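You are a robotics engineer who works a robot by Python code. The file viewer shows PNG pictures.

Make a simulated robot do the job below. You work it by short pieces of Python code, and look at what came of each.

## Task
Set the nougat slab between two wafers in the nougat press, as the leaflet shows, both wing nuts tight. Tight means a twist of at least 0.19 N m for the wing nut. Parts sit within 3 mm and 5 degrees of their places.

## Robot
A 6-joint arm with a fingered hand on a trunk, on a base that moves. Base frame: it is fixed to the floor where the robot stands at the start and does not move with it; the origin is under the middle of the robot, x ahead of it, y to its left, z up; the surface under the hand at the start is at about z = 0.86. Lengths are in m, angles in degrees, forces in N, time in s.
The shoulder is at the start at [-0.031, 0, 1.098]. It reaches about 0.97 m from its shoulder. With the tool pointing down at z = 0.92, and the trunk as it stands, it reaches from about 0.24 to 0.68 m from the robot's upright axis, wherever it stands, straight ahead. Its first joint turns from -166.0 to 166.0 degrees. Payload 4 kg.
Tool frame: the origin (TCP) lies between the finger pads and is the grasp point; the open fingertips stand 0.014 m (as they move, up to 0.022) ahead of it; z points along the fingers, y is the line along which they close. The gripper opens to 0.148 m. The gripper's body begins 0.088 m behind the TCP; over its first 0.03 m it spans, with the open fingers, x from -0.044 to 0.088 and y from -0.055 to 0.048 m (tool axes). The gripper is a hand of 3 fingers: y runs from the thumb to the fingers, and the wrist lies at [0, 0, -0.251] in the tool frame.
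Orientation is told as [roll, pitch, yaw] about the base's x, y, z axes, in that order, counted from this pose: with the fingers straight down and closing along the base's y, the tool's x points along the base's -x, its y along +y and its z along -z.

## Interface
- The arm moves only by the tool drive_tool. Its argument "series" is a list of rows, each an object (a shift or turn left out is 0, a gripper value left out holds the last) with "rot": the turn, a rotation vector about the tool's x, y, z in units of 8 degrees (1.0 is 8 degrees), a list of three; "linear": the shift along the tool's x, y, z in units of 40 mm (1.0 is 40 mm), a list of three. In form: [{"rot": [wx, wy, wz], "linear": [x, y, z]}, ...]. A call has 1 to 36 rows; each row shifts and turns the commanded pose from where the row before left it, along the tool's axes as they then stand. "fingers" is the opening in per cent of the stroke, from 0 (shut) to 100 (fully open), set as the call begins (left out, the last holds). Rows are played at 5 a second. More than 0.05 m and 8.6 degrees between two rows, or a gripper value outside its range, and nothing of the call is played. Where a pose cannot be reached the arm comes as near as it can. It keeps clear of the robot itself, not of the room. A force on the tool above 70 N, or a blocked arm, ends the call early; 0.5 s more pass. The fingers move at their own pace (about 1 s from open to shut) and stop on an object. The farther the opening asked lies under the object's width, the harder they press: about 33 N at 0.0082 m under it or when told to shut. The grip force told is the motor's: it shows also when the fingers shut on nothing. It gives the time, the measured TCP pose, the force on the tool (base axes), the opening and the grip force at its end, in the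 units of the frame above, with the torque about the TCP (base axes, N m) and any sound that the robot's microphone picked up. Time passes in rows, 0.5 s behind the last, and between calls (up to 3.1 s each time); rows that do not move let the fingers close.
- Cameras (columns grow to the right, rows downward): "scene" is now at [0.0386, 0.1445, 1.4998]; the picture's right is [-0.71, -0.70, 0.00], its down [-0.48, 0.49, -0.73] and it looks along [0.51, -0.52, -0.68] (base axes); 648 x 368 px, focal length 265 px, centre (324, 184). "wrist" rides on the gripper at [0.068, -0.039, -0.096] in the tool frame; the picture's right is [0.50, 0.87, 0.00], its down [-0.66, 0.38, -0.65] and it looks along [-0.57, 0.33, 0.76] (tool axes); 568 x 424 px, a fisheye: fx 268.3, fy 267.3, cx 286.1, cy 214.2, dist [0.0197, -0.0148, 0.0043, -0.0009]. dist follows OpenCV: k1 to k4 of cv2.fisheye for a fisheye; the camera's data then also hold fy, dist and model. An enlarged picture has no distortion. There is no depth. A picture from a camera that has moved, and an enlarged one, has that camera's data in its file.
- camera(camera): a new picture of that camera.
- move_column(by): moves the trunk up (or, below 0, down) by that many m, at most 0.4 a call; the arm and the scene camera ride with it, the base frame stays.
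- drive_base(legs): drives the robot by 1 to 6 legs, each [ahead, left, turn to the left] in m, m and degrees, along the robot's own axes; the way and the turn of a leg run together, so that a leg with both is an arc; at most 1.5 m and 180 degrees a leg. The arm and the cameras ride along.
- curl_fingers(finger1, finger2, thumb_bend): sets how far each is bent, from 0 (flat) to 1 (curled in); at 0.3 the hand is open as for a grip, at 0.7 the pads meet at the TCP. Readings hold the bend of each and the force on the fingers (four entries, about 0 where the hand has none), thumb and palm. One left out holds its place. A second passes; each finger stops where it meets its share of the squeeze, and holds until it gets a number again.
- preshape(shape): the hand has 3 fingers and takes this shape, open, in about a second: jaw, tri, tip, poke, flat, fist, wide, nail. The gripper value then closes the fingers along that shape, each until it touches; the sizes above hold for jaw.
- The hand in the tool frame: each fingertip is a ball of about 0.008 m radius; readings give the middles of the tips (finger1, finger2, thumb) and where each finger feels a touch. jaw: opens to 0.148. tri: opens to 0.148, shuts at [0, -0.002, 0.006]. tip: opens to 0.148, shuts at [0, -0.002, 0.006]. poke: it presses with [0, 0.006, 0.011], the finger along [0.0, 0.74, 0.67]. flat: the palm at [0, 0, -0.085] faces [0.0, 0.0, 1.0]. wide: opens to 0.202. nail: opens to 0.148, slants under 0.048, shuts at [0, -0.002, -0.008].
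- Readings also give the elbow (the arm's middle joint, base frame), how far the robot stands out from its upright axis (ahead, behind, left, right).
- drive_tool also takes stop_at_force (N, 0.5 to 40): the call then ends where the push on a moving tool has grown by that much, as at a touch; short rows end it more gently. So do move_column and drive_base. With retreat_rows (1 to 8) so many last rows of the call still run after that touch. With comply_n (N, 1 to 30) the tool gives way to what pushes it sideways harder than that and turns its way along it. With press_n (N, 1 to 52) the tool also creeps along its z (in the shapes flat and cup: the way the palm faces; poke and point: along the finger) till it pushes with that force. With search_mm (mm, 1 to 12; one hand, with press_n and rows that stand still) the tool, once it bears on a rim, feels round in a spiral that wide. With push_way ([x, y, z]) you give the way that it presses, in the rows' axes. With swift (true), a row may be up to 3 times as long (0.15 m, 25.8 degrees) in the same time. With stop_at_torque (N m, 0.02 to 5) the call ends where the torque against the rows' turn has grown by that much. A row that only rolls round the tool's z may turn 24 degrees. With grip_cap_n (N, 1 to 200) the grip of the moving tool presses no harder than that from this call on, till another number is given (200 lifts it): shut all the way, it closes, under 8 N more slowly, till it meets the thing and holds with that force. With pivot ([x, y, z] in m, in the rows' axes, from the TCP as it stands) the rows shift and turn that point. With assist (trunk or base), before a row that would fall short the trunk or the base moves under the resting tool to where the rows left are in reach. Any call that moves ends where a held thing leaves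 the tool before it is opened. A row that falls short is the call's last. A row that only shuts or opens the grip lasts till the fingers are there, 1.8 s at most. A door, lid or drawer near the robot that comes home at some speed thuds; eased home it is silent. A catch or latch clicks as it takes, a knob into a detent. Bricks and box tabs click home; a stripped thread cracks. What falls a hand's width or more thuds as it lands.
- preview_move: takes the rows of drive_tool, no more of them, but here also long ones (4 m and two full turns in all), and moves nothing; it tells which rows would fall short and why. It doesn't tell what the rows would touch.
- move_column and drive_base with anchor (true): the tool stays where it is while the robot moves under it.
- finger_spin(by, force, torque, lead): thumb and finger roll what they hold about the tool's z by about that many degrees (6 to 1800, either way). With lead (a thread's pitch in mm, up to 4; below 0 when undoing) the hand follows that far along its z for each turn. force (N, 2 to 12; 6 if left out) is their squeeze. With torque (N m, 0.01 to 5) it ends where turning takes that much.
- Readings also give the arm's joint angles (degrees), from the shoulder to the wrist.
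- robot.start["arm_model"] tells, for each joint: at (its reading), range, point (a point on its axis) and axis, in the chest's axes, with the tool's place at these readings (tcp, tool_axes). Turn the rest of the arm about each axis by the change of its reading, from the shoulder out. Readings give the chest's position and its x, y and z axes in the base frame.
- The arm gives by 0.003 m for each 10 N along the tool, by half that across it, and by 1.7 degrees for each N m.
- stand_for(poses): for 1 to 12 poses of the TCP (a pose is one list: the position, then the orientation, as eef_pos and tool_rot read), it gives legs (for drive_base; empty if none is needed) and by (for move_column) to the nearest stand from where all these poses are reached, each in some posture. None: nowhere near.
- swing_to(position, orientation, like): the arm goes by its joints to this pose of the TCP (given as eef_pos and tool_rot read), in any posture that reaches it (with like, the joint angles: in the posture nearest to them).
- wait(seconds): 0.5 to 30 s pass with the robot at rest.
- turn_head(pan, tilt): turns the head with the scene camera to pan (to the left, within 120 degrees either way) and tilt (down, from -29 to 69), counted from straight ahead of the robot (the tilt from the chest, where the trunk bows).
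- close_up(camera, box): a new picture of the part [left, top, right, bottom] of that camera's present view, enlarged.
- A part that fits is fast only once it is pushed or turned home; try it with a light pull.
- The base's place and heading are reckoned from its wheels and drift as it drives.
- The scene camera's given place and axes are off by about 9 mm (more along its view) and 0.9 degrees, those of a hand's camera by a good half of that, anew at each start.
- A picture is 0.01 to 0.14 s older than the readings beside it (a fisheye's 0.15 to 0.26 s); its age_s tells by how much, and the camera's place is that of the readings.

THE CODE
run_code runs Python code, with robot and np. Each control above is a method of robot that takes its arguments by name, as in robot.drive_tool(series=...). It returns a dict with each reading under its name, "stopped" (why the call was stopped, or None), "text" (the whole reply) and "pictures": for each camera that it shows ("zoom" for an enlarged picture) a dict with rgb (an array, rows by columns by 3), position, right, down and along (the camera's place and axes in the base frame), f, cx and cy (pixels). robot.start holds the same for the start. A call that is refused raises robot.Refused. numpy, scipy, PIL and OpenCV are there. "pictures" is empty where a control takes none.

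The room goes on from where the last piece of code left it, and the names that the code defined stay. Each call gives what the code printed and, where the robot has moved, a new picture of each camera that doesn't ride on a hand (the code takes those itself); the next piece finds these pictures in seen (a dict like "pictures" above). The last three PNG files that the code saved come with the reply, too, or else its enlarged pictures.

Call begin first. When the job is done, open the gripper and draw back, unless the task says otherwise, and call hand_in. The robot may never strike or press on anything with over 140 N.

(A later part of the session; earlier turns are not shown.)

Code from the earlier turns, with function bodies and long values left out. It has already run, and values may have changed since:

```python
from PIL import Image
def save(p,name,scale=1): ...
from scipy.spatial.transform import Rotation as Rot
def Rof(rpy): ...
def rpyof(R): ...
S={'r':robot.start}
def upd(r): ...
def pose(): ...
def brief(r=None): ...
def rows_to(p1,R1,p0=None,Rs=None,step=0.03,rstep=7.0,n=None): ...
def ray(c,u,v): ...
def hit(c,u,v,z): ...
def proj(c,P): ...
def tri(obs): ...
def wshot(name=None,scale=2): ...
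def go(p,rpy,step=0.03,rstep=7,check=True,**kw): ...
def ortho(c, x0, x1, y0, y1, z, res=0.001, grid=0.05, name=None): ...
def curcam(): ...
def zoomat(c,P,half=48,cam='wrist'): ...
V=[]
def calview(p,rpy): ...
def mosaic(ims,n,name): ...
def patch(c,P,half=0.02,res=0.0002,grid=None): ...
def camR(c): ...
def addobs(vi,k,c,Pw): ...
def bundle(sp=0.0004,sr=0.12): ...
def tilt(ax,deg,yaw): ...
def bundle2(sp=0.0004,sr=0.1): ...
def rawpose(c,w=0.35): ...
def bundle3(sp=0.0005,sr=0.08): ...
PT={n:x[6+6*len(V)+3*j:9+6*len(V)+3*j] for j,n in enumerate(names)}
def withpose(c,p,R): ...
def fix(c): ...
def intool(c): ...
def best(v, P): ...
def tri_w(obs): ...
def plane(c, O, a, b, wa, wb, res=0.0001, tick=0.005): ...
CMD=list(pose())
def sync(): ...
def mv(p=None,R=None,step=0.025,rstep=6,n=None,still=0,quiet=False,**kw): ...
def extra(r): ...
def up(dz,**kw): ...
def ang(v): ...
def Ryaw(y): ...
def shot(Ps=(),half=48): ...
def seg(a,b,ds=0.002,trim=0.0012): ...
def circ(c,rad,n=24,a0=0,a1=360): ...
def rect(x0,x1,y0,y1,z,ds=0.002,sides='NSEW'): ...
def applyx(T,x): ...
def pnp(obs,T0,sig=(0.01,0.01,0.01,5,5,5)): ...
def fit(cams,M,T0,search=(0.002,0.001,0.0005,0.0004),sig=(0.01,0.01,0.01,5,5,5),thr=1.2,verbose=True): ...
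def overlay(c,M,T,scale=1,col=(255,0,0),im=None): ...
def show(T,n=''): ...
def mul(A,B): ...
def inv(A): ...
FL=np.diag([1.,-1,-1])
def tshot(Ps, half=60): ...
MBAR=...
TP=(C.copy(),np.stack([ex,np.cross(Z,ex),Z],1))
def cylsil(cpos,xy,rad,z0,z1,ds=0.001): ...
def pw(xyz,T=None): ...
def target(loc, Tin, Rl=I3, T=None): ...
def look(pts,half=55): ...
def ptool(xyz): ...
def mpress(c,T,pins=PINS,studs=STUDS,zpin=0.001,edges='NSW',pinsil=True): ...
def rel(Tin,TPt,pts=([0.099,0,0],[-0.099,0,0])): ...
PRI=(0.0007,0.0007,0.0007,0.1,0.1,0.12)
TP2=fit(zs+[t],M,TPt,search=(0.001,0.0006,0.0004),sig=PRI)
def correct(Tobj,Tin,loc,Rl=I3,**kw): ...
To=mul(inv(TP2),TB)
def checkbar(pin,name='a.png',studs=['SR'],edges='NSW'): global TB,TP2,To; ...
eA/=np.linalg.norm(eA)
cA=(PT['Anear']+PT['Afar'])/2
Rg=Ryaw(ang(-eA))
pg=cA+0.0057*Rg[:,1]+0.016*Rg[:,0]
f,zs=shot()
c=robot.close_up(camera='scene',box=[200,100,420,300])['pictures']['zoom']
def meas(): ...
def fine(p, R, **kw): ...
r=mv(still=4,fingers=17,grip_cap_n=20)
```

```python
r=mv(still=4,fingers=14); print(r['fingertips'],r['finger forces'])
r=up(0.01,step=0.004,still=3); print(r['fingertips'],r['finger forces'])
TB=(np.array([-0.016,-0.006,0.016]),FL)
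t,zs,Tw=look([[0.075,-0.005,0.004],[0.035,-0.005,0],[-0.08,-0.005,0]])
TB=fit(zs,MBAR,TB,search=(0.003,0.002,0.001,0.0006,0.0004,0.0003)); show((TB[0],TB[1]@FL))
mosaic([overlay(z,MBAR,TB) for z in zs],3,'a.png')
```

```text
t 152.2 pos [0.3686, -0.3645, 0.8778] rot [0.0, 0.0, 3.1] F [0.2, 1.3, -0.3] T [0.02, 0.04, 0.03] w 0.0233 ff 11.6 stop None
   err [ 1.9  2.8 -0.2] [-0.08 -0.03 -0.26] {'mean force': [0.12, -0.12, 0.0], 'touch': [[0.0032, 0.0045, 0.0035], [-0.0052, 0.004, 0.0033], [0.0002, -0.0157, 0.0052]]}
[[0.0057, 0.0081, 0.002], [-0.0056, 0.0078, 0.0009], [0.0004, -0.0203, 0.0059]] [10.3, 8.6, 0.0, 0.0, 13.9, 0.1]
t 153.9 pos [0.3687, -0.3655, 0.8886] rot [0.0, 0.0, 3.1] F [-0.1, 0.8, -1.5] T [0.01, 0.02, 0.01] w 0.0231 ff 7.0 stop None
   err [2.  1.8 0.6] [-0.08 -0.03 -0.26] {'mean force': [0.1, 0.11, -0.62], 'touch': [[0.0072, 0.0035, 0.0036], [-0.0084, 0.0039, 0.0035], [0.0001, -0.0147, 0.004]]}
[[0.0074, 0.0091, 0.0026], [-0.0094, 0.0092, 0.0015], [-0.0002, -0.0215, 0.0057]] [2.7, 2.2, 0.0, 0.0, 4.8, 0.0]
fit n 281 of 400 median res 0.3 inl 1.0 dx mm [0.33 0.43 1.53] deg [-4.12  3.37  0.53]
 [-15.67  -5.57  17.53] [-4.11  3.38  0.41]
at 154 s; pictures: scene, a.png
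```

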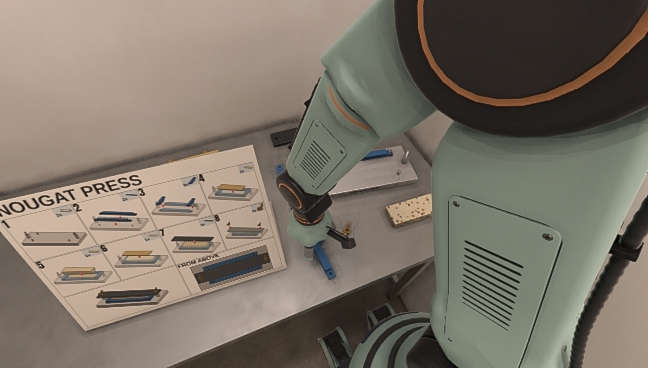

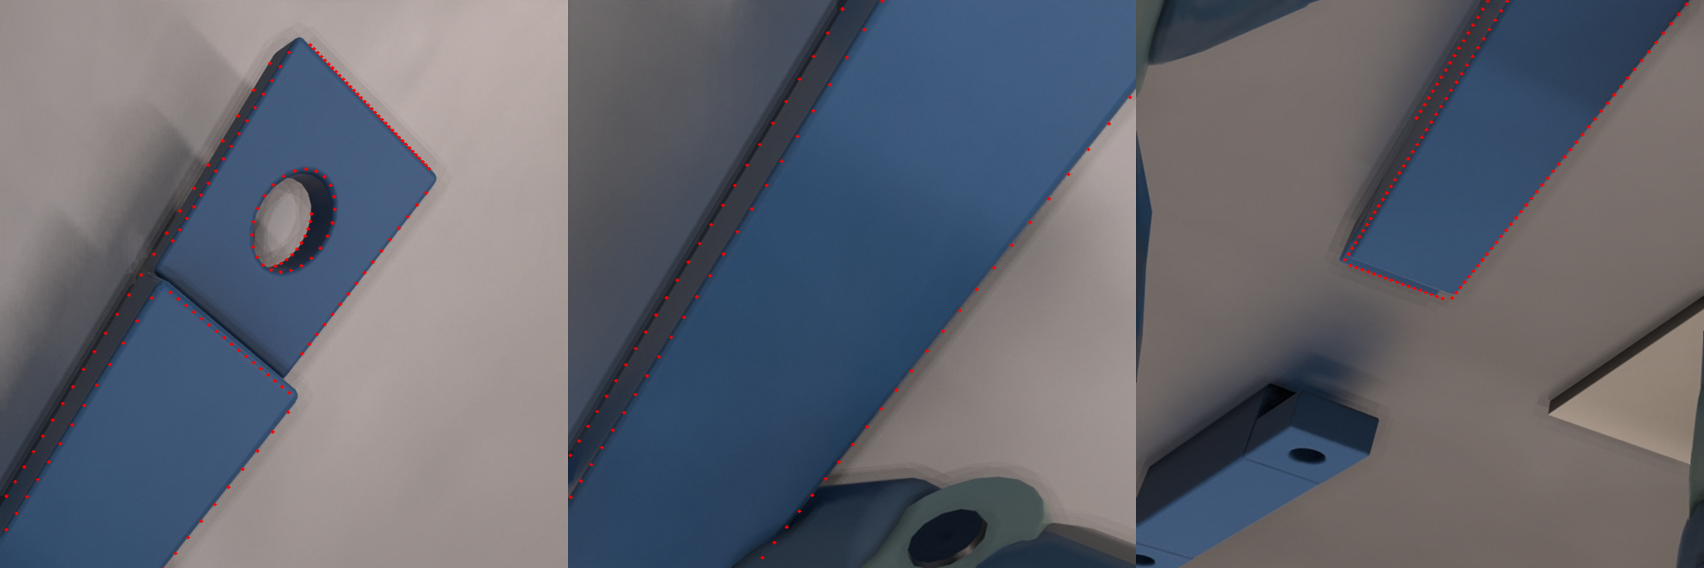

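```python
r=up(-0.0105,step=0.002,stop_at_force=5,still=1)
r=mv(still=3,fingers=28)
print(r['fingertips'])
fine(pg,Rg)
r=mv(still=5,fingers=0,grip_cap_n=22); print(r['fingertips'],r['finger forces'])
r=up(0.01,step=0.004,still=1); r=up(0.03,step=0.01,still=2); print(r['fingertips'],r['finger forces'])
TB=(np.array([-0.016,-0.005,0.015]),Rot.from_euler('xyz',[-4,1,0],degrees=True).as_matrix()@FL)
t,zs,Tw=look([[0.075,-0.005,0.004],[0.035,-0.005,0],[-0.08,-0.005,0]])
TB=fit(zs,MBAR,TB,search=(0.002,0.001,0.0006,0.0004,0.0003)); show((TB[0],TB[1]@FL))
mosaic([overlay(z,MBAR,TB) for z in zs],3,'a.png')
```

```text
t 155.8 pos [0.37, -0.3647, 0.8778] rot [0.0, 0.0, 3.1] F [0.3, 0.2, 0.1] T [-0.05, 0.02, -0.02] w 0.0225 ff 7.1 stop None
   err [3.3 2.6 0.3] [-0.08 -0.03 -0.26] {'touch': [[0.0094, 0.0029, 0.004], [-0.0125, 0.0028, 0.0044], [-0.0006, -0.0148, 0.0062]]}
t 157.4 pos [0.37, -0.3647, 0.8779] rot [0.0, 0.0, 3.1] F [-0.2, 0.1, 0.0] T [0.0, 0.01, -0.02] w 0.0405 ff 0.0 stop None
   err [3.3 2.6 0.4] [-0.08 -0.03 -0.26] {'mean force': [-0.04, 0.01, 0.02]}
[[0.0251, 0.0134, 0.0065], [-0.0247, 0.0145, 0.0065], [0.0, -0.0287, 0.0057]]
t 158.1 pos [0.3691, -0.3657, 0.8778] rot [0.0, 0.0, 3.1] F [1.0, 0.3, 0.0] T [0.04, -0.02, 0.03] w 0.0405 ff 0.1 stop None
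   err [3.6 1.1 0.9] [-0.08 -0.03 -0.16] {'mean force': [0.1, -0.03, -0.04]}
t 160.4 pos [0.369, -0.3657, 0.8775] rot [0.0, 0.0, 3.1] F [-0.1, -0.2, 0.5] T [0.01, 0.01, 0.02] w 0.0194 ff 22.2 stop None
   err [3.5 1.1 0.6] [-0.08 -0.03 -0.16] {'mean force': [0.08, 0.04, 0.27], 'touch': [None, [0.0001, 0.0045, 0.0035], [0.0011, -0.0157, 0.0043]]}
[[0.0088, 0.0067, 0.0018], [-0.0018, 0.008, 0.0038], [0.0005, -0.0207, 0.0058]] [0.1, 19.7, 0.1, 0.1, 21.1, 0.0]
t 161.4 pos [0.3668, -0.3641, 0.8859] rot [0.0, 0.0, 3.0] F [0.6, 0.0, -1.0] T [0.03, -0.01, -0.03] w 0.0192 ff 22.1 stop None
   err [ 1.3  2.7 -1. ] [-0.08 -0.03 -0.26] {'touch': [None, [-0.0002, 0.0041, 0.0048], [0.0011, -0.0162, 0.0046]]}
t 162.7 pos [0.3674, -0.3652, 0.918] rot [-0.1, 0.1, 3.1] F [0.3, -0.3, -0.9] T [0.0, 0.03, 0.0] w 0.0188 ff 23.0 stop None
   err [1.9 1.6 1.1] [-0.18  0.07 -0.16] {'mean force': [-0.63, -0.48, -0.65], 'touch': [None, [-0.0007, 0.0041, 0.0057], [0.0001, -0.0165, 0.0049]]}
[[0.0075, 0.0064, 0.0027], [-0.0019, 0.0067, 0.0049], [0.0005, -0.0207, 0.0058]] [0.0, 23.4, 0.1, 0.1, 25.0, 0.1]
fit n 25 of 400 median res 0.45 inl 1.0 dx mm [-0.57 -0.78  3.1 ] deg [ 9.4  -1.9  -0.16]
 [-16.57  -5.78  18.1 ] [ 5.41 -0.89 -0.15]
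at 163 s; pictures: scene, a.png
```

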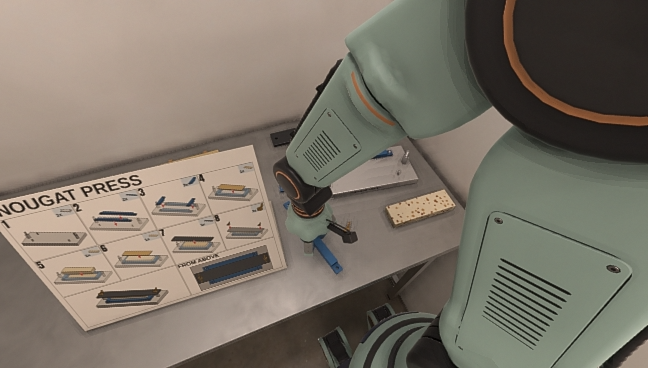

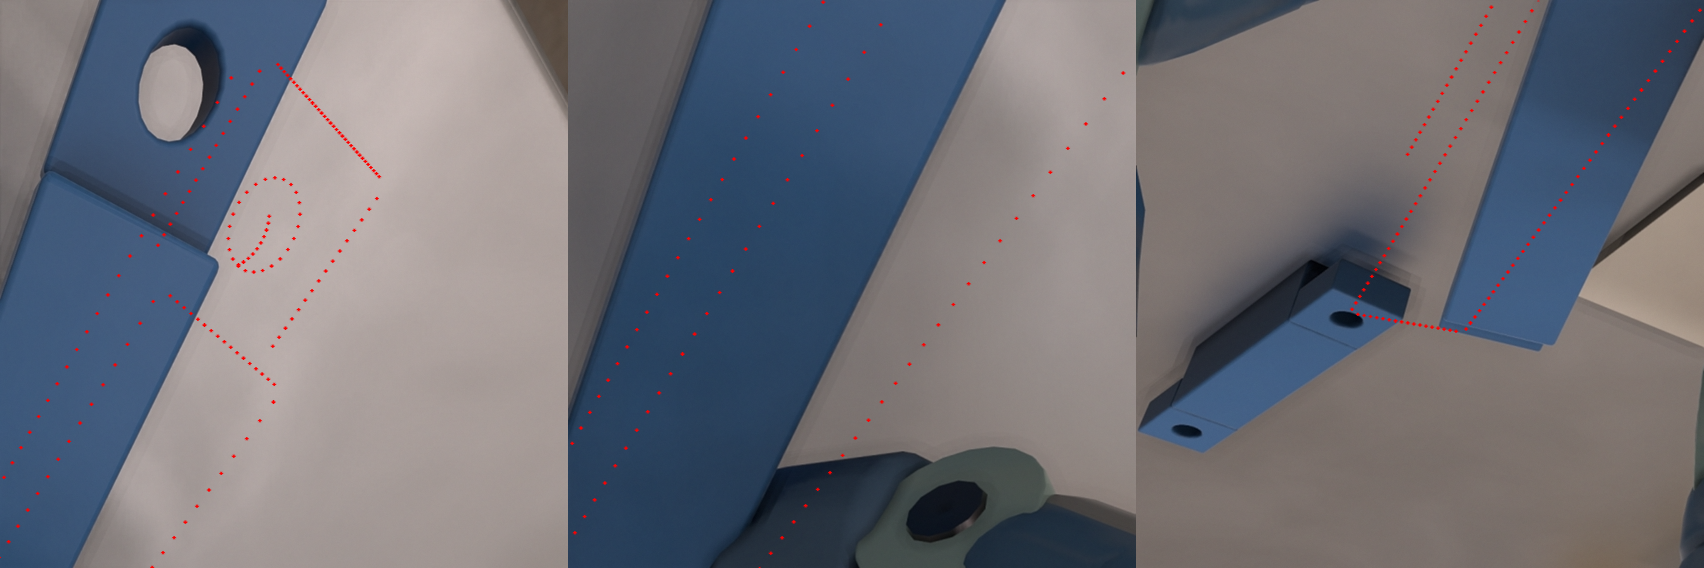

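```python
save(t,'b.png',2)
TB=pnp([(zs[0],[0.099,0,0.0075],180,83),(zs[0],[0.089,-0.009,0.016],219,263),(zs[0],[0.089,0.009,0.016],44,172),(zs[2],[-0.089,-0.009,0.016],1555-1136,344),(zs[2],[-0.089,0.009,0.016],1443-1136,320)],TB,sig=(0.01,0.01,0.01,20,20,20))
TB=fit(zs,MBAR,TB,search=(0.001,0.0006,0.0004,0.0003)); show((TB[0],TB[1]@FL))
mosaic([overlay(z,MBAR,TB) for z in zs],3,'a.png')
Tb=mul(Tw,TB); show(Tb)
```

```text
pnp res [-2.1  0.6  1.8  1.7  0.2 -2.   0.8  1.2 -0.5 -1.4]
fit n 230 of 400 median res 0.46 inl 1.0 dx mm [ 0.33 -0.26 -1.76] deg [-0.84  0.74  0.03]
 [-12.47  -4.64  14.12] [-3.94  1.42 -9.33]
 [ 380.16 -368.92  903.94] [  -3.93   -1.44 -167.61]
at 163 s; pictures: b.png, a.png
```

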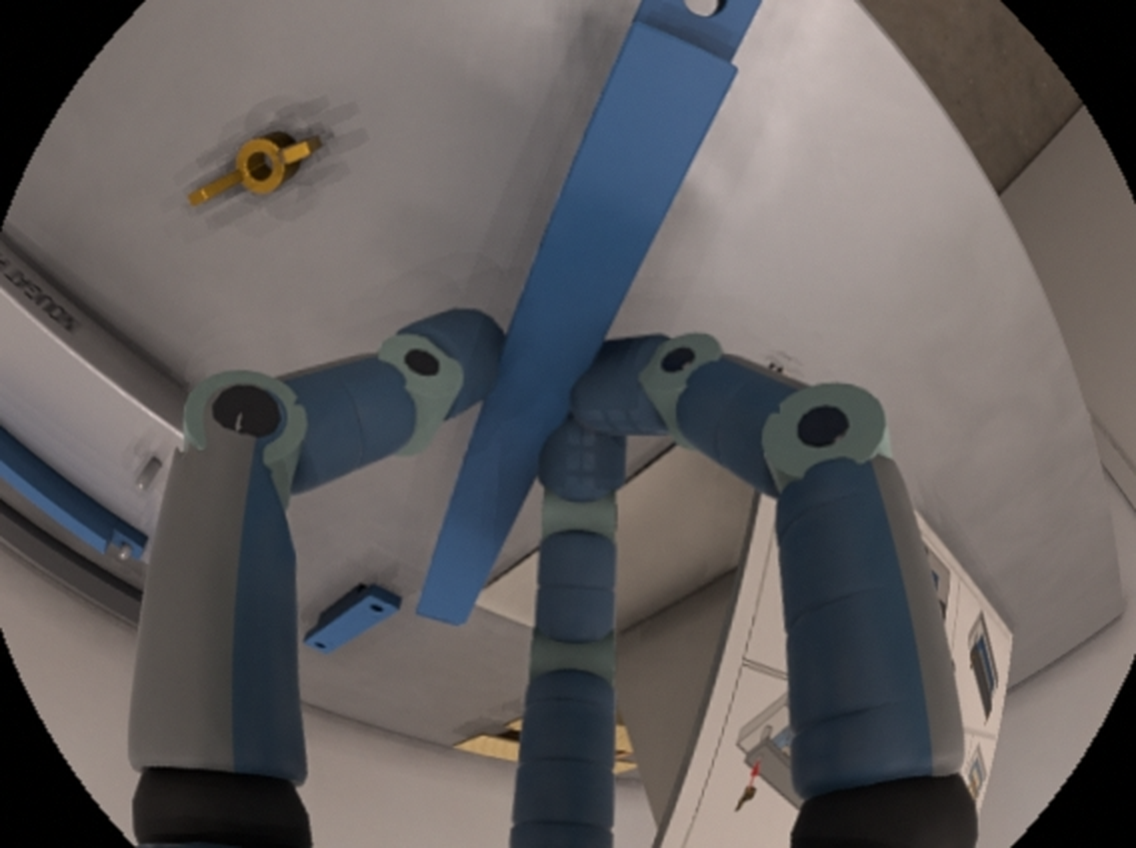

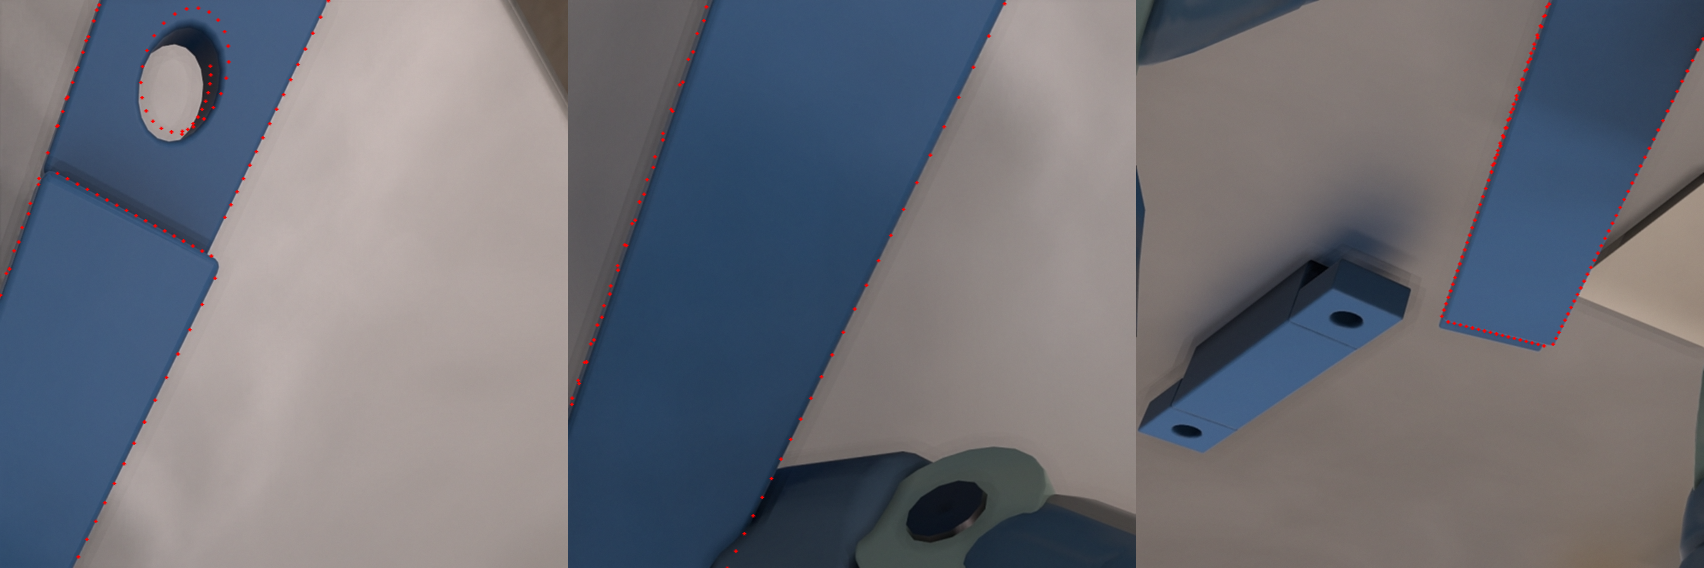

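```python
def Rz(a): return Rot.from_euler('z',a,degrees=True).as_matrix()
Rp=Ryaw(3-9.3)
fine([0.369,-0.367,0.885],Rp,step=0.008,stop_at_force=4)
r=up(-0.0075,step=0.0015,stop_at_force=3,still=1)
r=mv(still=3,fingers=36)
up(0.002)
mv(R=Ryaw(3.1),still=2)
t,zs,Tw=look([[0.075,-0.005,0.004],[0.035,-0.005,0],[-0.08,-0.005,0]])
save(t,'b.png',2)
TB=(np.array([-0.013,-0.005,0.018]),FL)
TB=fit([t],MBAR,TB,search=(0.004,0.003,0.002,0.001),sig=(0.005,0.005,0.001,0.3,0.3,3))
TB=fit(zs,MBAR,TB,search=(0.001,0.0006,0.0004,0.0003)); show((TB[0],TB[1]@FL))
mosaic([overlay(z,MBAR,TB) for z in zs],3,'a.png')
Tb=mul(Tw,TB); show(Tb)
```

```text
t 164.9 pos [0.369, -0.3664, 0.8841] rot [0.1, 0.3, -6.5] F [0.2, 0.4, -0.8] T [-0.01, 0.01, -0.01] w 0.019 ff 21.5 stop None
   err [2.  2.4 0.3] [ 0.04  0.3  -0.41] {'mean force': [0.2, -0.12, -0.8], 'touch': [None, [-0.0022, 0.0032, 0.0064], [0.0003, -0.0173, 0.0053]]}
t 166.6 pos [0.3692, -0.3676, 0.876] rot [0.1, 0.3, -6.5] F [0.4, 0.2, -1.2] T [-0.03, -0.06, 0.02] w 0.0197 ff 22.3 stop None
   err [ 2.2  1.2 -0.3] [ 0.04  0.3  -0.41] {'touch': [None, [-0.0029, 0.0034, 0.0061], [-0.0007, -0.0172, 0.0052]]}
t 168.4 pos [0.3692, -0.3676, 0.8761] rot [0.1, 0.3, -6.5] F [0.4, 0.2, 1.0] T [-0.02, 0.0, 0.0] w 0.055 ff 0.1 stop None
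   err [ 2.2  1.2 -0.2] [ 0.04  0.3  -0.41] {'mean force': [-0.06, 0.14, -0.12]}
t 169.1 pos [0.3683, -0.3657, 0.8776] rot [0.0, 0.3, -6.5] F [0.6, 0.0, 1.4] T [0.03, -0.02, 0.05] w 0.055 ff 0.1 stop None
   err [ 1.3  3.1 -0.7] [-0.06  0.31 -0.41] {}
t 170.0 pos [0.3685, -0.3662, 0.8773] rot [0.1, 0.4, 2.4] F [-0.4, -0.2, -0.1] T [-0.01, -0.01, 0.05] w 0.055 ff 0.1 stop None
   err [ 1.5  2.6 -1. ] [ 0.08  0.4  -0.7 ] {'mean force': [-0.01, 0.08, -0.34]}
fit n 213 of 400 median res 1.72 inl 0.56 dx mm [-0.36 -2.52  0.16] deg [-1.52 -0.81  3.83]
fit n 175 of 400 median res 0.71 inl 0.99 dx mm [ 0.05 -0.1  -0.51] deg [-3.41 -0.63  0.53]
 [-13.32  -7.62  17.65] [-4.99 -1.14  4.43]
 [ 382.6  -373.43  859.57] [ -5.07   0.78 178.  ]
at 170 s; pictures: scene, b.png, a.png
```

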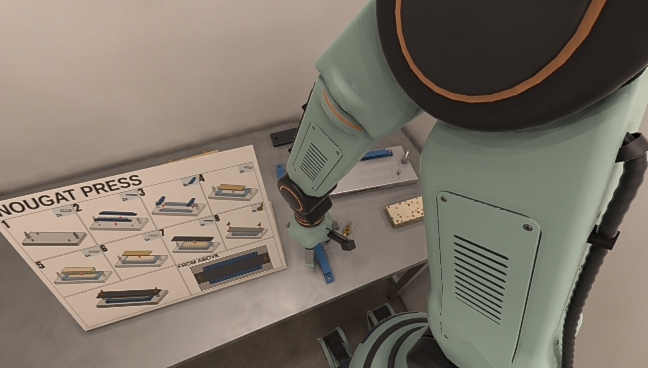

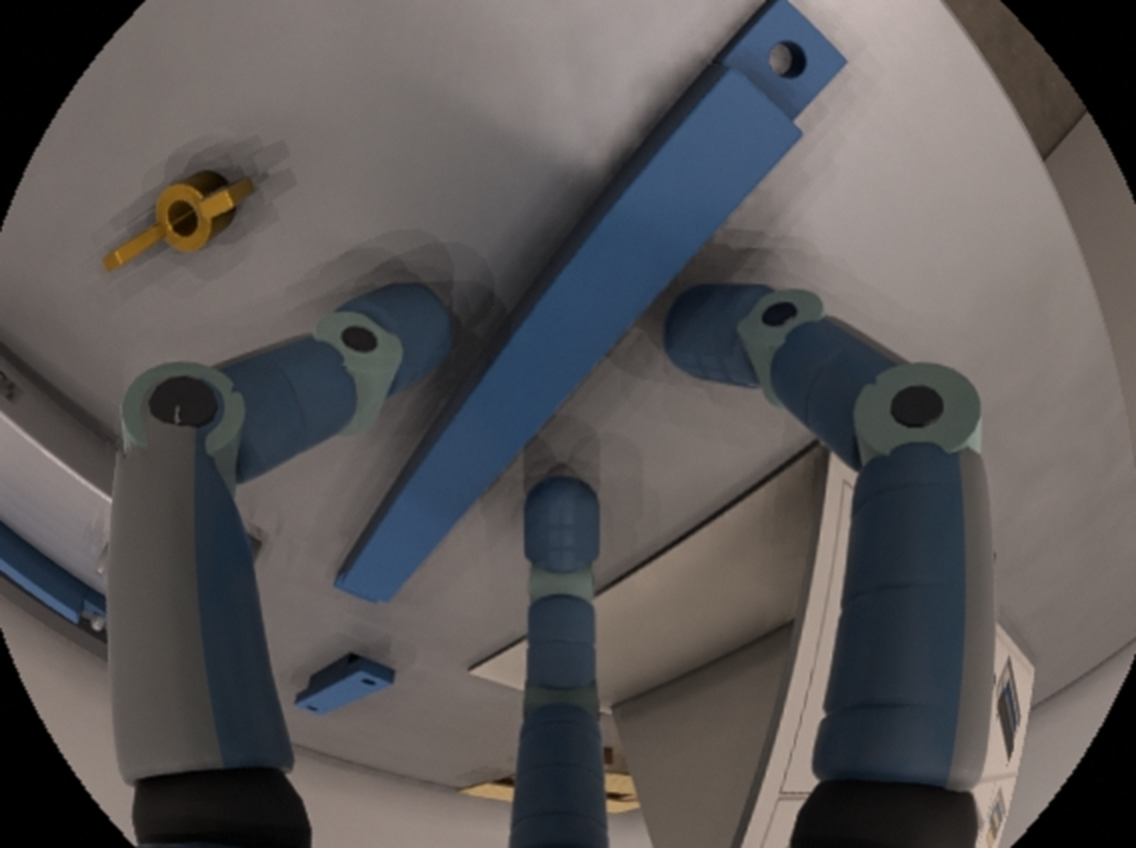

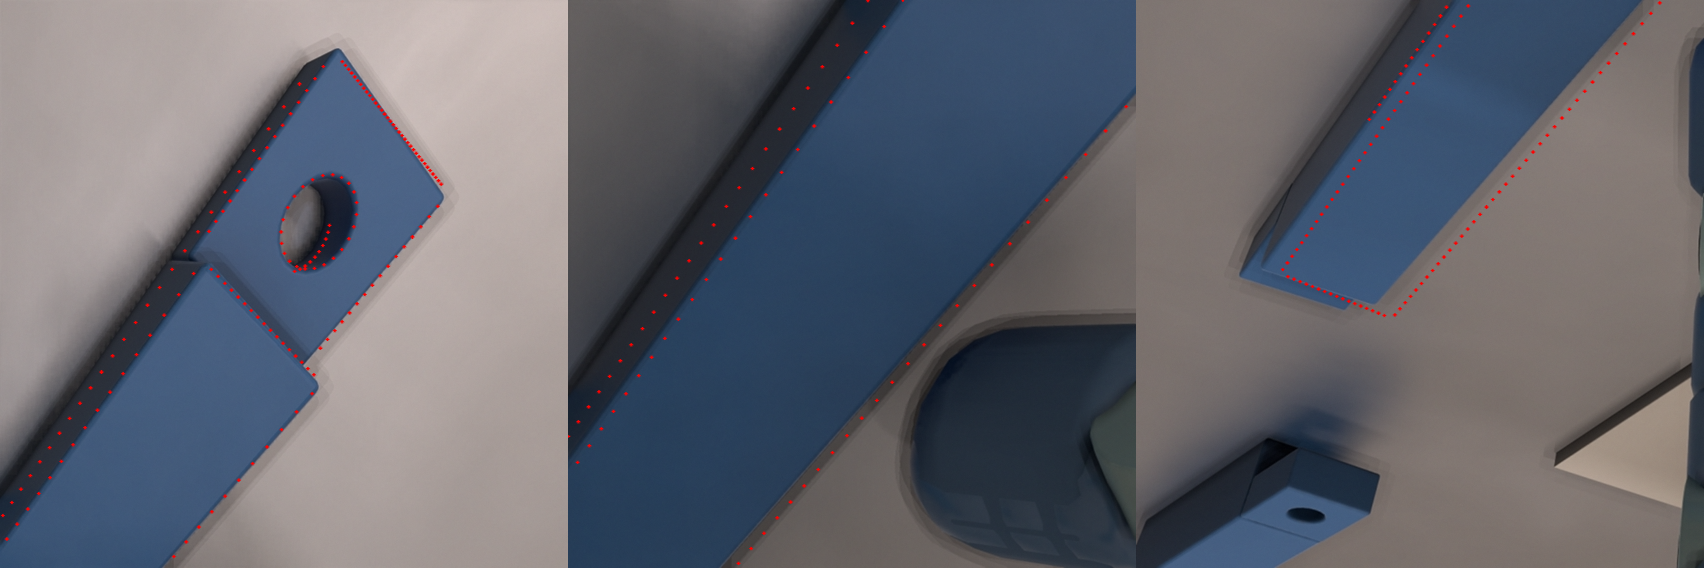

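```python
TB=pnp([(zs[0],[0.099,0,0.0075],317,223),(zs[0],[0.089,-0.009,0.016],319,386),(zs[0],[0.108,-0.009,0.0075],444,197),(zs[0],[0.108,0.009,0.0075],339,49),(zs[2],[-0.089,-0.009,0.016],1377-1136,304),(zs[2],[-0.089,0.009,0.016],1263-1136,265)],(TB[0],FL),sig=(0.01,0.01,0.01,1,1,20))
TB=fit(zs,MBAR,TB,search=(0.0006,0.0004,0.0003)); show((TB[0],TB[1]@FL))
Tb=mul(Tw,TB); show(Tb)
Rg=Ryaw(ang(Tb[1][:,0])-180); pg=Tb[0]+0.0025*Rg[:,1]+0.016*Rg[:,0]; pg[2]=0.8778
fine(pg,Rg,step=0.003)
r=mv(still=1,grip_cap_n=15)
r=upd(robot.curl_fingers(finger1=0.585,finger2=0.585)); print(r['bend'],r['fingertips'],r['finger forces'])
r=upd(robot.curl_fingers(thumb_bend=0.70)); print(r['text'])
```

```text
pnp res [-0.7  1.4  2.7 -0.2 -0.   0.8 -1.6 -1.5  1.7 -0.1 -1.7 -0.4]
fit n 305 of 400 median res 0.37 inl 1.0 dx mm [-0.42 -0.66 -1.53] deg [ 0.6   0.65 -0.12]
 [-13.5  -10.5   17.31] [ 0.09 -0.43  5.37]
 [ 382.91 -376.3   859.91] [1.0000e-02 7.0000e-02 1.7707e+02]
t 171.1 pos [0.3668, -0.3721, 0.879] rot [0.0, -0.1, -2.5] F [0.0, 0.4, -0.2] T [-0.01, 0.0, 0.01] w 0.055 ff 0.1 stop None
   err [1.8 3.3 0.2] [ 0.12  0.25 -0.23] {'mean force': [-0.24, 0.34, -0.03]}
t 171.6 pos [0.3668, -0.372, 0.879] rot [0.0, -0.1, -2.5] F [-0.1, -0.5, -0.1] T [-0.01, 0.0, 0.0] w 0.055 ff 0.1 stop None
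   err [1.8 3.4 0.2] [ 0.12  0.25 -0.23] {'mean force': [0.18, 0.53, 0.29]}
[0.58, 0.58, 0.55] [[0.0264, 0.0162, 0.0057], [-0.0266, 0.0161, 0.0047], [-0.0004, -0.0351, 0.0064]] [0.0, 0.0, 0.0, 0.1, 0.1, 0.0]
time_s: 173.8
eef_pos: [0.3668, -0.3721, 0.8789]
tool_rot: [0.0, -0.1, -2.5]
ft_force: [0.4, -0.2, 0.9]
mean force: [0.0, 0.1, 0.1]
torque: [0.0, -0.01, -0.02]
width: 0.0253
finger_force: 5.5
shape: fingers
bend: [0.57, 0.57, 0.7]
finger forces: [2.7, 2.7, 0.0, 0.0, 5.7, 0.0]
fingertips: [[0.026, 0.0169, 0.006], [-0.0263, 0.0181, 0.0057], [0.0002, -0.0126, 0.0085]]
touch: [[0.0259, 0.012, 0.0055], [-0.0258, 0.0119, 0.0055], [0.0009, -0.0063, 0.0073]]
joint angles: [-15.9, 10.2, 0.0, 141.0, -7.4, 20.4, -65.1]
elbow: [0.2187, -0.4259, 1.4412]
trunk travel left (down, up): [-0.25, 0.067]
robot x, y, heading: [0.0966, -0.4536, -0.3]
stands out: [0.336, 0.293, 0.354, 0.26]
chest position: [0.0365, -0.453, 1.1033]
chest axes: [[0.988, -0.0041, -0.1542], [0.0042, 1.0, 0.0], [0.1542, -0.0007, 0.988]]
head pan, tilt: [-25.1, 55.0]
at 174 s; pictures: scene
```

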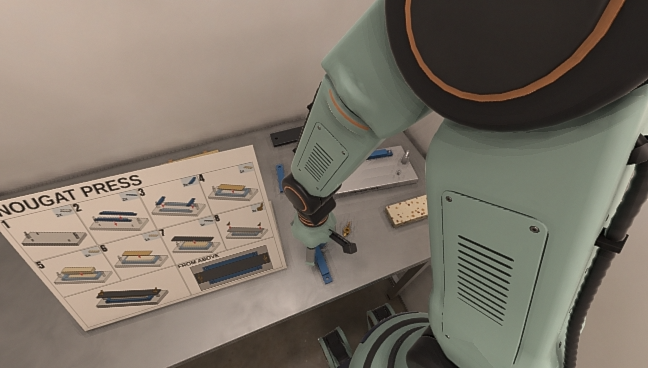

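```python
def fb(r): print(r['bend'],r['fingertips'],r['finger forces'],r.get('touch'))
r=upd(robot.curl_fingers(thumb_bend=0.75)); fb(r)
r=up(0.01,step=0.004,still=1); r=up(0.03,step=0.01,still=2); fb(r)
t,zs,Tw=look([[0.075,0.003,0.004],[0.035,0.003,0],[-0.08,0.003,0]])
TB=(np.array([-0.016,0.003,0.018]),FL)
TB=fit(zs,MBAR,TB,search=(0.003,0.002,0.001,0.0006,0.0004,0.0003)); show((TB[0],TB[1]@FL))
mosaic([overlay(z,MBAR,TB) for z in zs],3,'a.png'); save(t,'b.png',2)
```

```text
[0.57, 0.57, 0.69] [[0.0262, 0.0191, 0.0062], [-0.0263, 0.0193, 0.0071], [-0.0005, -0.0103, 0.0064]] [8.2, 7.4, 0.1, 0.0, 15.6, 0.0] [[0.0251, 0.0137, 0.0051], [-0.0263, 0.014, 0.0063], [0.0009, -0.0053, 0.0056]]
t 175.7 pos [0.3688, -0.3717, 0.889] rot [-0.1, -0.2, -2.6] F [0.2, -0.6, -1.2] T [-0.02, 0.0, 0.03] w 0.0238 ff 15.7 stop None
   err [3.8 3.7 0.2] [ 0.02  0.15 -0.33] {'touch': [[0.0259, 0.0139, 0.0053], [-0.0264, 0.0143, 0.0056], [-0.0008, -0.0051, 0.0051]]}
t 176.9 pos [0.366, -0.3734, 0.9185] rot [-0.1, -0.2, -2.6] F [0.2, 0.4, -1.0] T [-0.01, 0.03, 0.0] w 0.0238 ff 15.5 stop None
   err [ 1.   2.  -0.3] [ 0.02  0.15 -0.33] {'mean force': [-0.02, 0.47, -0.87], 'touch': [[0.0259, 0.0139, 0.0055], [-0.0262, 0.014, 0.0052], [-0.0003, -0.0048, 0.006]]}
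[0.57, 0.57, 0.69] [[0.0262, 0.0191, 0.0062], [-0.0263, 0.0193, 0.0071], [-0.0005, -0.0103, 0.0064]] [8.3, 7.5, 0.0, 0.1, 15.5, 0.1] [[0.0259, 0.0139, 0.0055], [-0.0262, 0.014, 0.0052], [-0.0003, -0.0048, 0.006]]
fit n 306 of 400 median res 0.35 inl 1.0 dx mm [ 0.07  0.19 -0.71] deg [ 8.02  1.04 -0.06]
 [-15.93   3.19  17.29] [8.02 1.05 0.02]
at 177 s; pictures: scene, a.png, b.png
```

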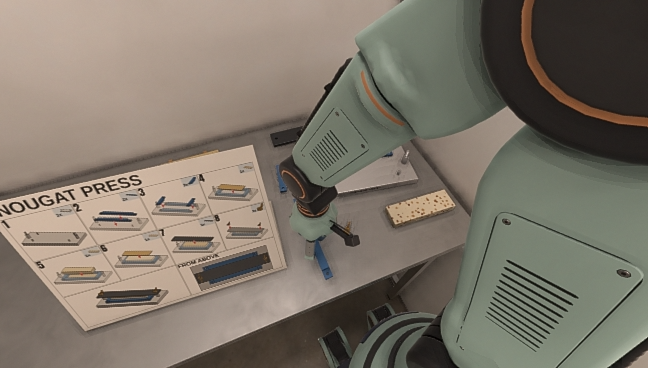

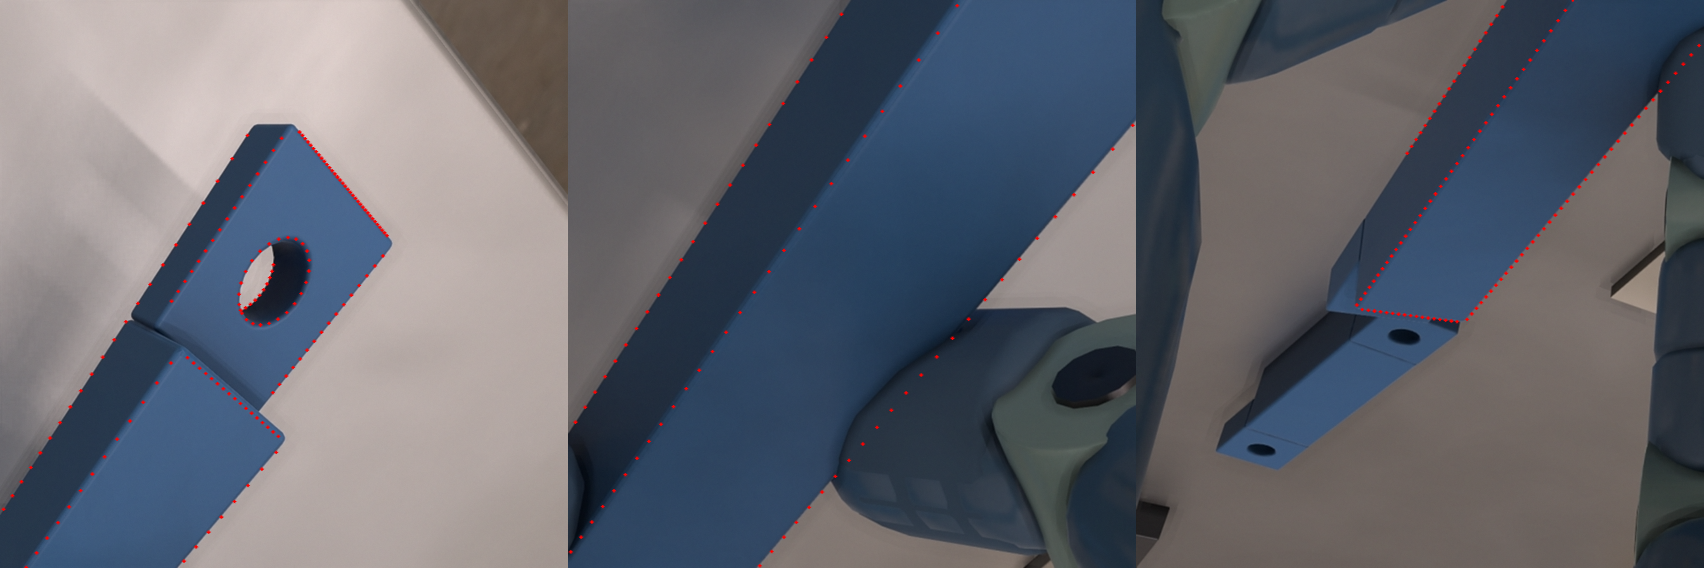

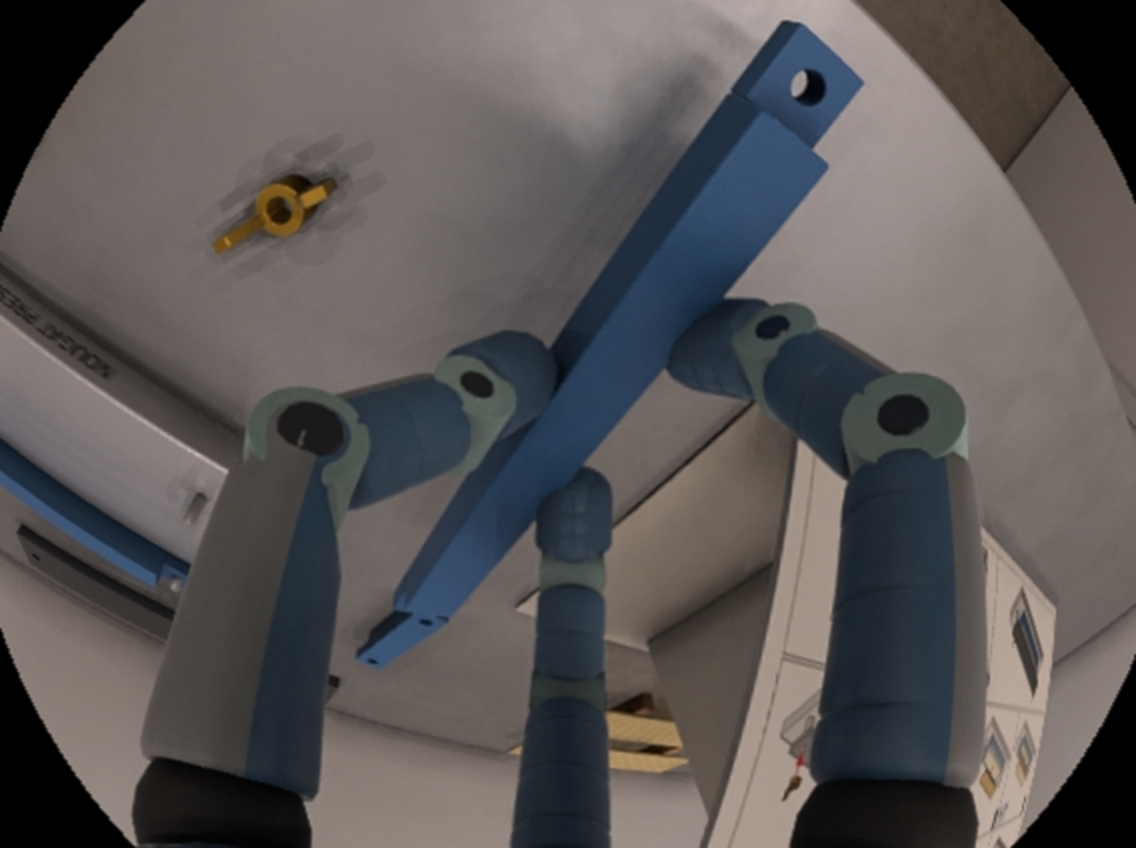

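```python
mv([0.37,-0.42,0.99]); mv([0.42,-0.53,0.99]); 
p,R=target([0,0.038,0.085],TB); mv(p,R,rstep=5)
p,R=target([0,0.038,0.023],TB); fine(p,R,step=0.01,still=3)
def checkbar(pin,name='a.png',studs=['SR'],edges='NSW',extra_pins=[]):
    global TB,TP2,To
    y=TB[0][1]
    t,zs,Tw=look([[0.078,y,0.004],[0.035,y,0],[-0.08,y,0]])
    TPt=mul(inv(Tw),TP)
    TB=fit(zs[:3],MBAR,TB,search=(0.001,0.0006,0.0004,0.0003)); show((TB[0],TB[1]@FL))
    M=mpress(t,TPt,[pin]+extra_pins,studs,pinsil=False,edges=edges)
    TP2=fit(zs+[t],M,TPt,search=(0.0012,0.0006,0.0004),sig=PRI)
    To=rel(TB,TP2)
    mosaic([overlay(z,M,TP2,col=(0,255,0),im=overlay(z,MBAR,TB)) for z in zs[:3]],3,name)
    Image.fromarray(overlay(t,M,TP2,2,col=(0,255,0))).save('b.png')
    return t,zs
t,zs=checkbar('NL',extra_pins=['FL'])
```

```text
t 178.1 pos [0.3715, -0.4185, 0.9908] rot [0.0, -0.2, -2.6] F [-0.8, -0.4, -0.6] T [0.01, 0.04, 0.0] w 0.0238 ff 15.7 stop None
   err [1.5 1.5 0.8] [ 0.12  0.15 -0.33] {'touch': [[0.0263, 0.0142, 0.0045], [-0.0263, 0.0134, 0.006], [0.0001, -0.0049, 0.0058]]}
t 179.7 pos [0.4242, -0.5277, 0.9902] rot [0.0, -0.2, -2.6] F [0.1, -1.5, -1.0] T [-0.01, 0.01, 0.04] w 0.0238 ff 15.7 stop None
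   err [4.2 2.3 0.2] [ 0.12  0.15 -0.33] {'touch': [[0.0257, 0.0149, 0.0055], [-0.0258, 0.0142, 0.005], [-0.0006, -0.0052, 0.0062]]}
t 184.3 pos [0.4788, -0.5529, 0.9853] rot [8.2, -0.7, -103.0] F [1.2, -0.3, -1.9] T [0.02, 0.01, 0.0] w 0.0232 ff 16.1 stop None
   err [0.8 2.6 0.7] [ 0.29 -0.25 -0.47] {'touch': [[0.0254, 0.0131, 0.005], [-0.0257, 0.014, 0.0058], [-0.0004, -0.0042, 0.006]]}
t 186.3 pos [0.4764, -0.5555, 0.9215] rot [7.8, -1.1, -102.4] F [-0.7, -0.2, -0.5] T [0.07, 0.06, -0.01] w 0.0232 ff 15.5 stop None
   err [-0.4  2.7 -0.5] [ 0.25 -0.1  -0.32] {'mean force': [0.0, 0.3, -0.93], 'touch': [[0.0259, 0.0137, 0.0054], [-0.026, 0.0142, 0.0063], [-0.0002, -0.0047, 0.0058]]}
fit n 311 of 400 median res 0.46 inl 1.0 dx mm [ 0.24  0.12 -0.13] deg [-1.75 -0.1   0.25]
 [-15.69   3.31  17.16] [6.27 0.95 0.24]
fit n 247 of 366 median res 0.35 inl 0.85 dx mm [-0.69 -0.27  0.14] deg [-0.06  0.1  -0.02]
obj in press [ 0.23 38.85 22.36] [-1.55  0.24 -0.18]
    [99.23 38.55 21.95]
    [-98.77  39.16  22.77]
at 186 s; pictures: scene, a.png, b.png
```

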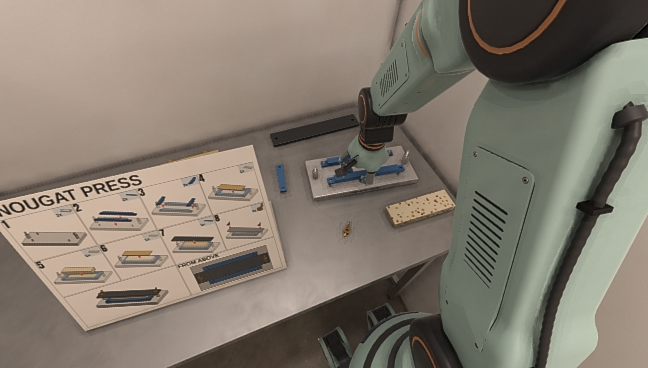

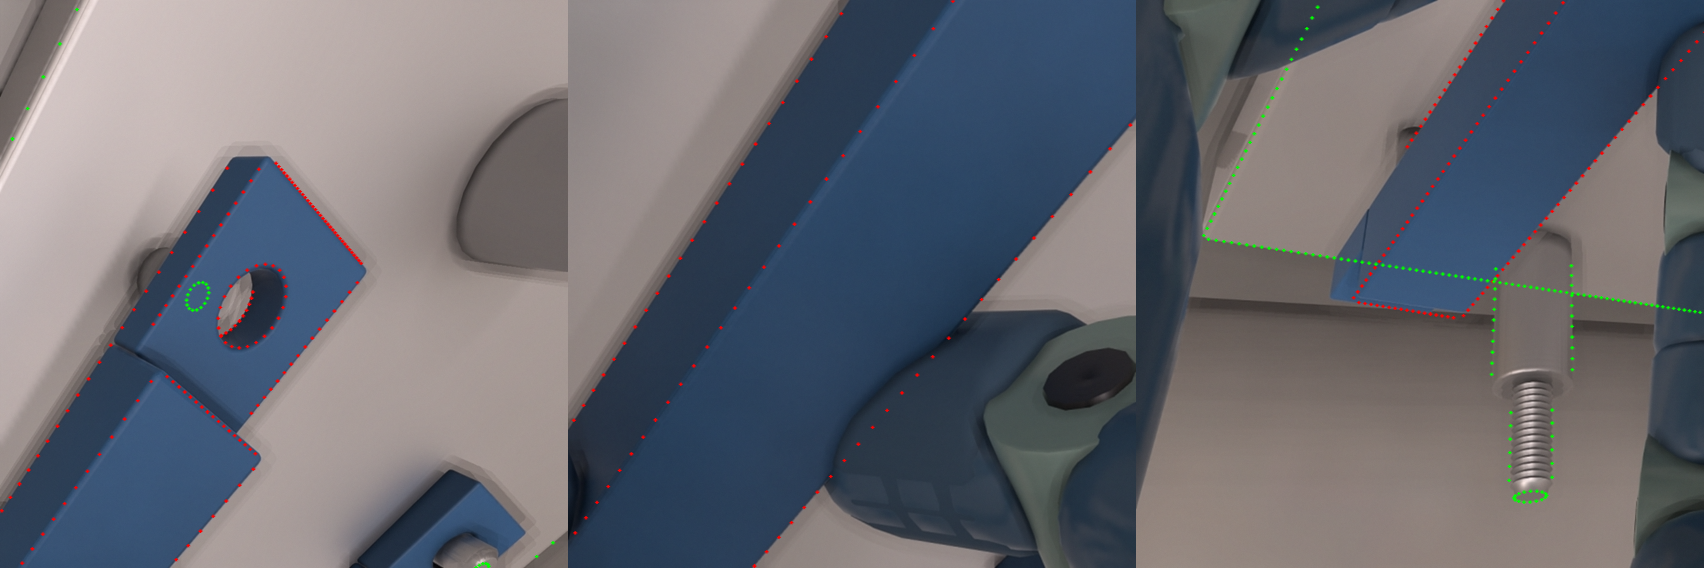

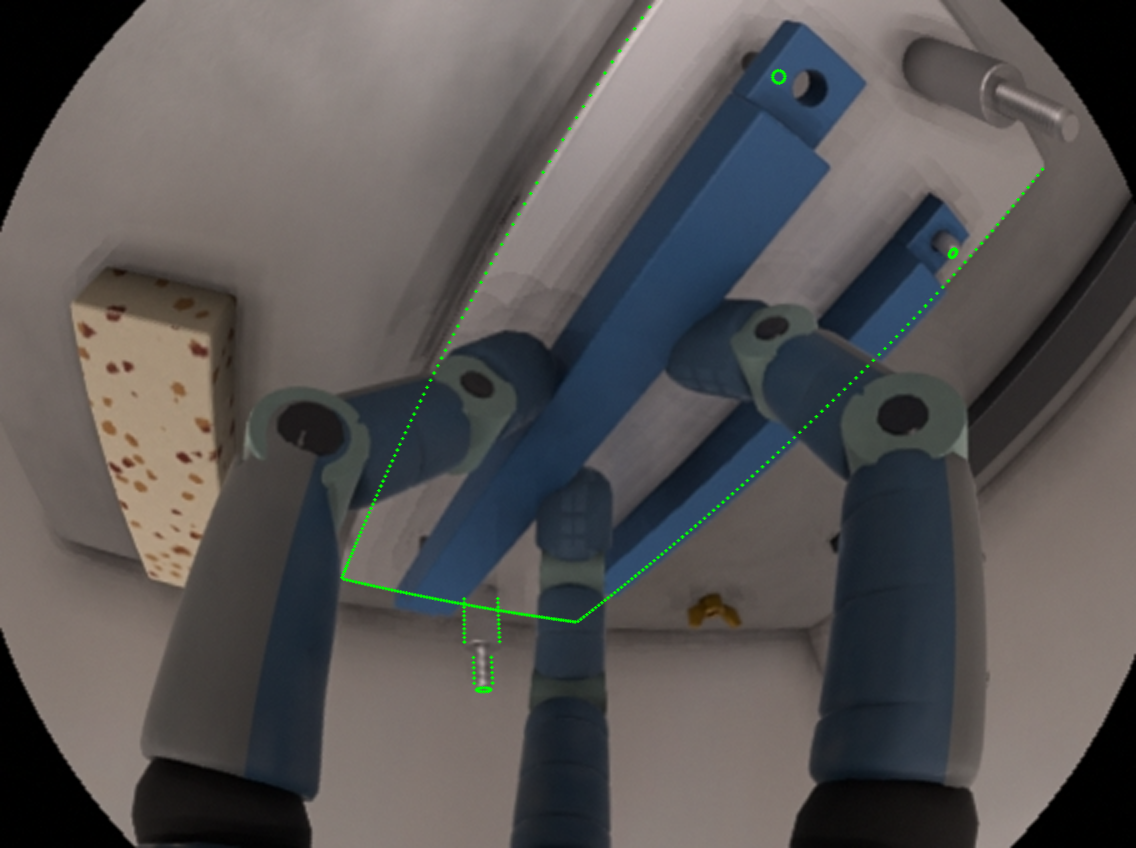

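```python
def checkbar(pins,studs,edges,name='a.png',more=[]):
    global TB,TP2,To
    y=TB[0][1]
    t,zs,Tw=look([[0.078,y,0.004],[0.035,y,0],[-0.08,y,0]]+[ptool(m) for m in more])
    TPt=mul(inv(Tw),TP)
    TB=fit(zs[:3],MBAR,TB,search=(0.001,0.0006,0.0004,0.0003)); show((TB[0],TB[1]@FL))
    M=mpress(t,TPt,pins,studs,pinsil=False,edges=edges)
    TP2=fit(zs+[t],M,TPt,search=(0.0012,0.0006,0.0004),sig=PRI)
    To=rel(TB,TP2)
    mosaic([overlay(z,M,TP2,col=(0,255,0),im=overlay(z,MBAR,TB)) for z in zs],3,name)
    return t,zs
ar=(['FL'],['SR','SL'],'SW'); more=[[0.132,0,0.035],[0.099,-0.038,0.01]]
t,zs=checkbar(*ar,more=more)
correct(To,TB,[0,0.038,0.018],still=3,step=0.003)
t,zs=checkbar(*ar,more=more)
e=max(np.linalg.norm((To[0]+To[1]@[s*0.099,0,0])[:2]-[s*0.099,0.038]) for s in (1,-1)); print(e)
if e<0.0008:
    correct(To,TB,[0,0.038,0.008],still=2,step=0.0015,stop_at_force=4)
    t,zs=checkbar(*ar,more=more)
```

```text
fit n 310 of 400 median res 0.49 inl 1.0 dx mm [-0.02  0.01 -0.01] deg [-0.04  0.03 -0.02]
 [-15.71   3.32  17.15] [6.23 0.98 0.22]
fit n 325 of 301 median res 0.33 inl 0.89 dx mm [ 0.11 -0.42 -0.12] deg [-0.04  0.02  0.03]
obj in press [-0.67 38.67 22.14] [-1.6   0.13 -0.08]
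    [98.33 38.52 21.91]
    [-99.67  38.81  22.36]
t 187.4 pos [0.4782, -0.5551, 0.9176] rot [5.9, -1.0, -102.3] F [-0.2, 1.4, -0.5] T [0.0, -0.02, 0.0] w 0.0232 ff 15.5 stop None
   err [ 0.2  2.7 -0.4] [ 0.27  0.2  -0.35] {'mean force': [-0.09, 0.17, -0.79], 'touch': [[0.026, 0.0142, 0.0049], [-0.0265, 0.0136, 0.0058], [0.0001, -0.0049, 0.0059]]}
fit n 315 of 400 median res 0.39 inl 1.0 dx mm [0.03 0.   0.07] deg [ 0.12 -0.01  0.02]
 [-15.68   3.32  17.22] [6.35 0.96 0.24]
fit n 356 of 301 median res 0.4 inl 0.87 dx mm [-0.14  0.63  0.55] deg [-0.03 -0.   -0.09]
obj in press [ 0.82 38.53 18.43] [ 0.37  0.01 -0.14]
    [99.82 38.29 18.41]
    [-98.18  38.77  18.46]
0.0011205562470189758
at 187 s; pictures: scene, a.png
```

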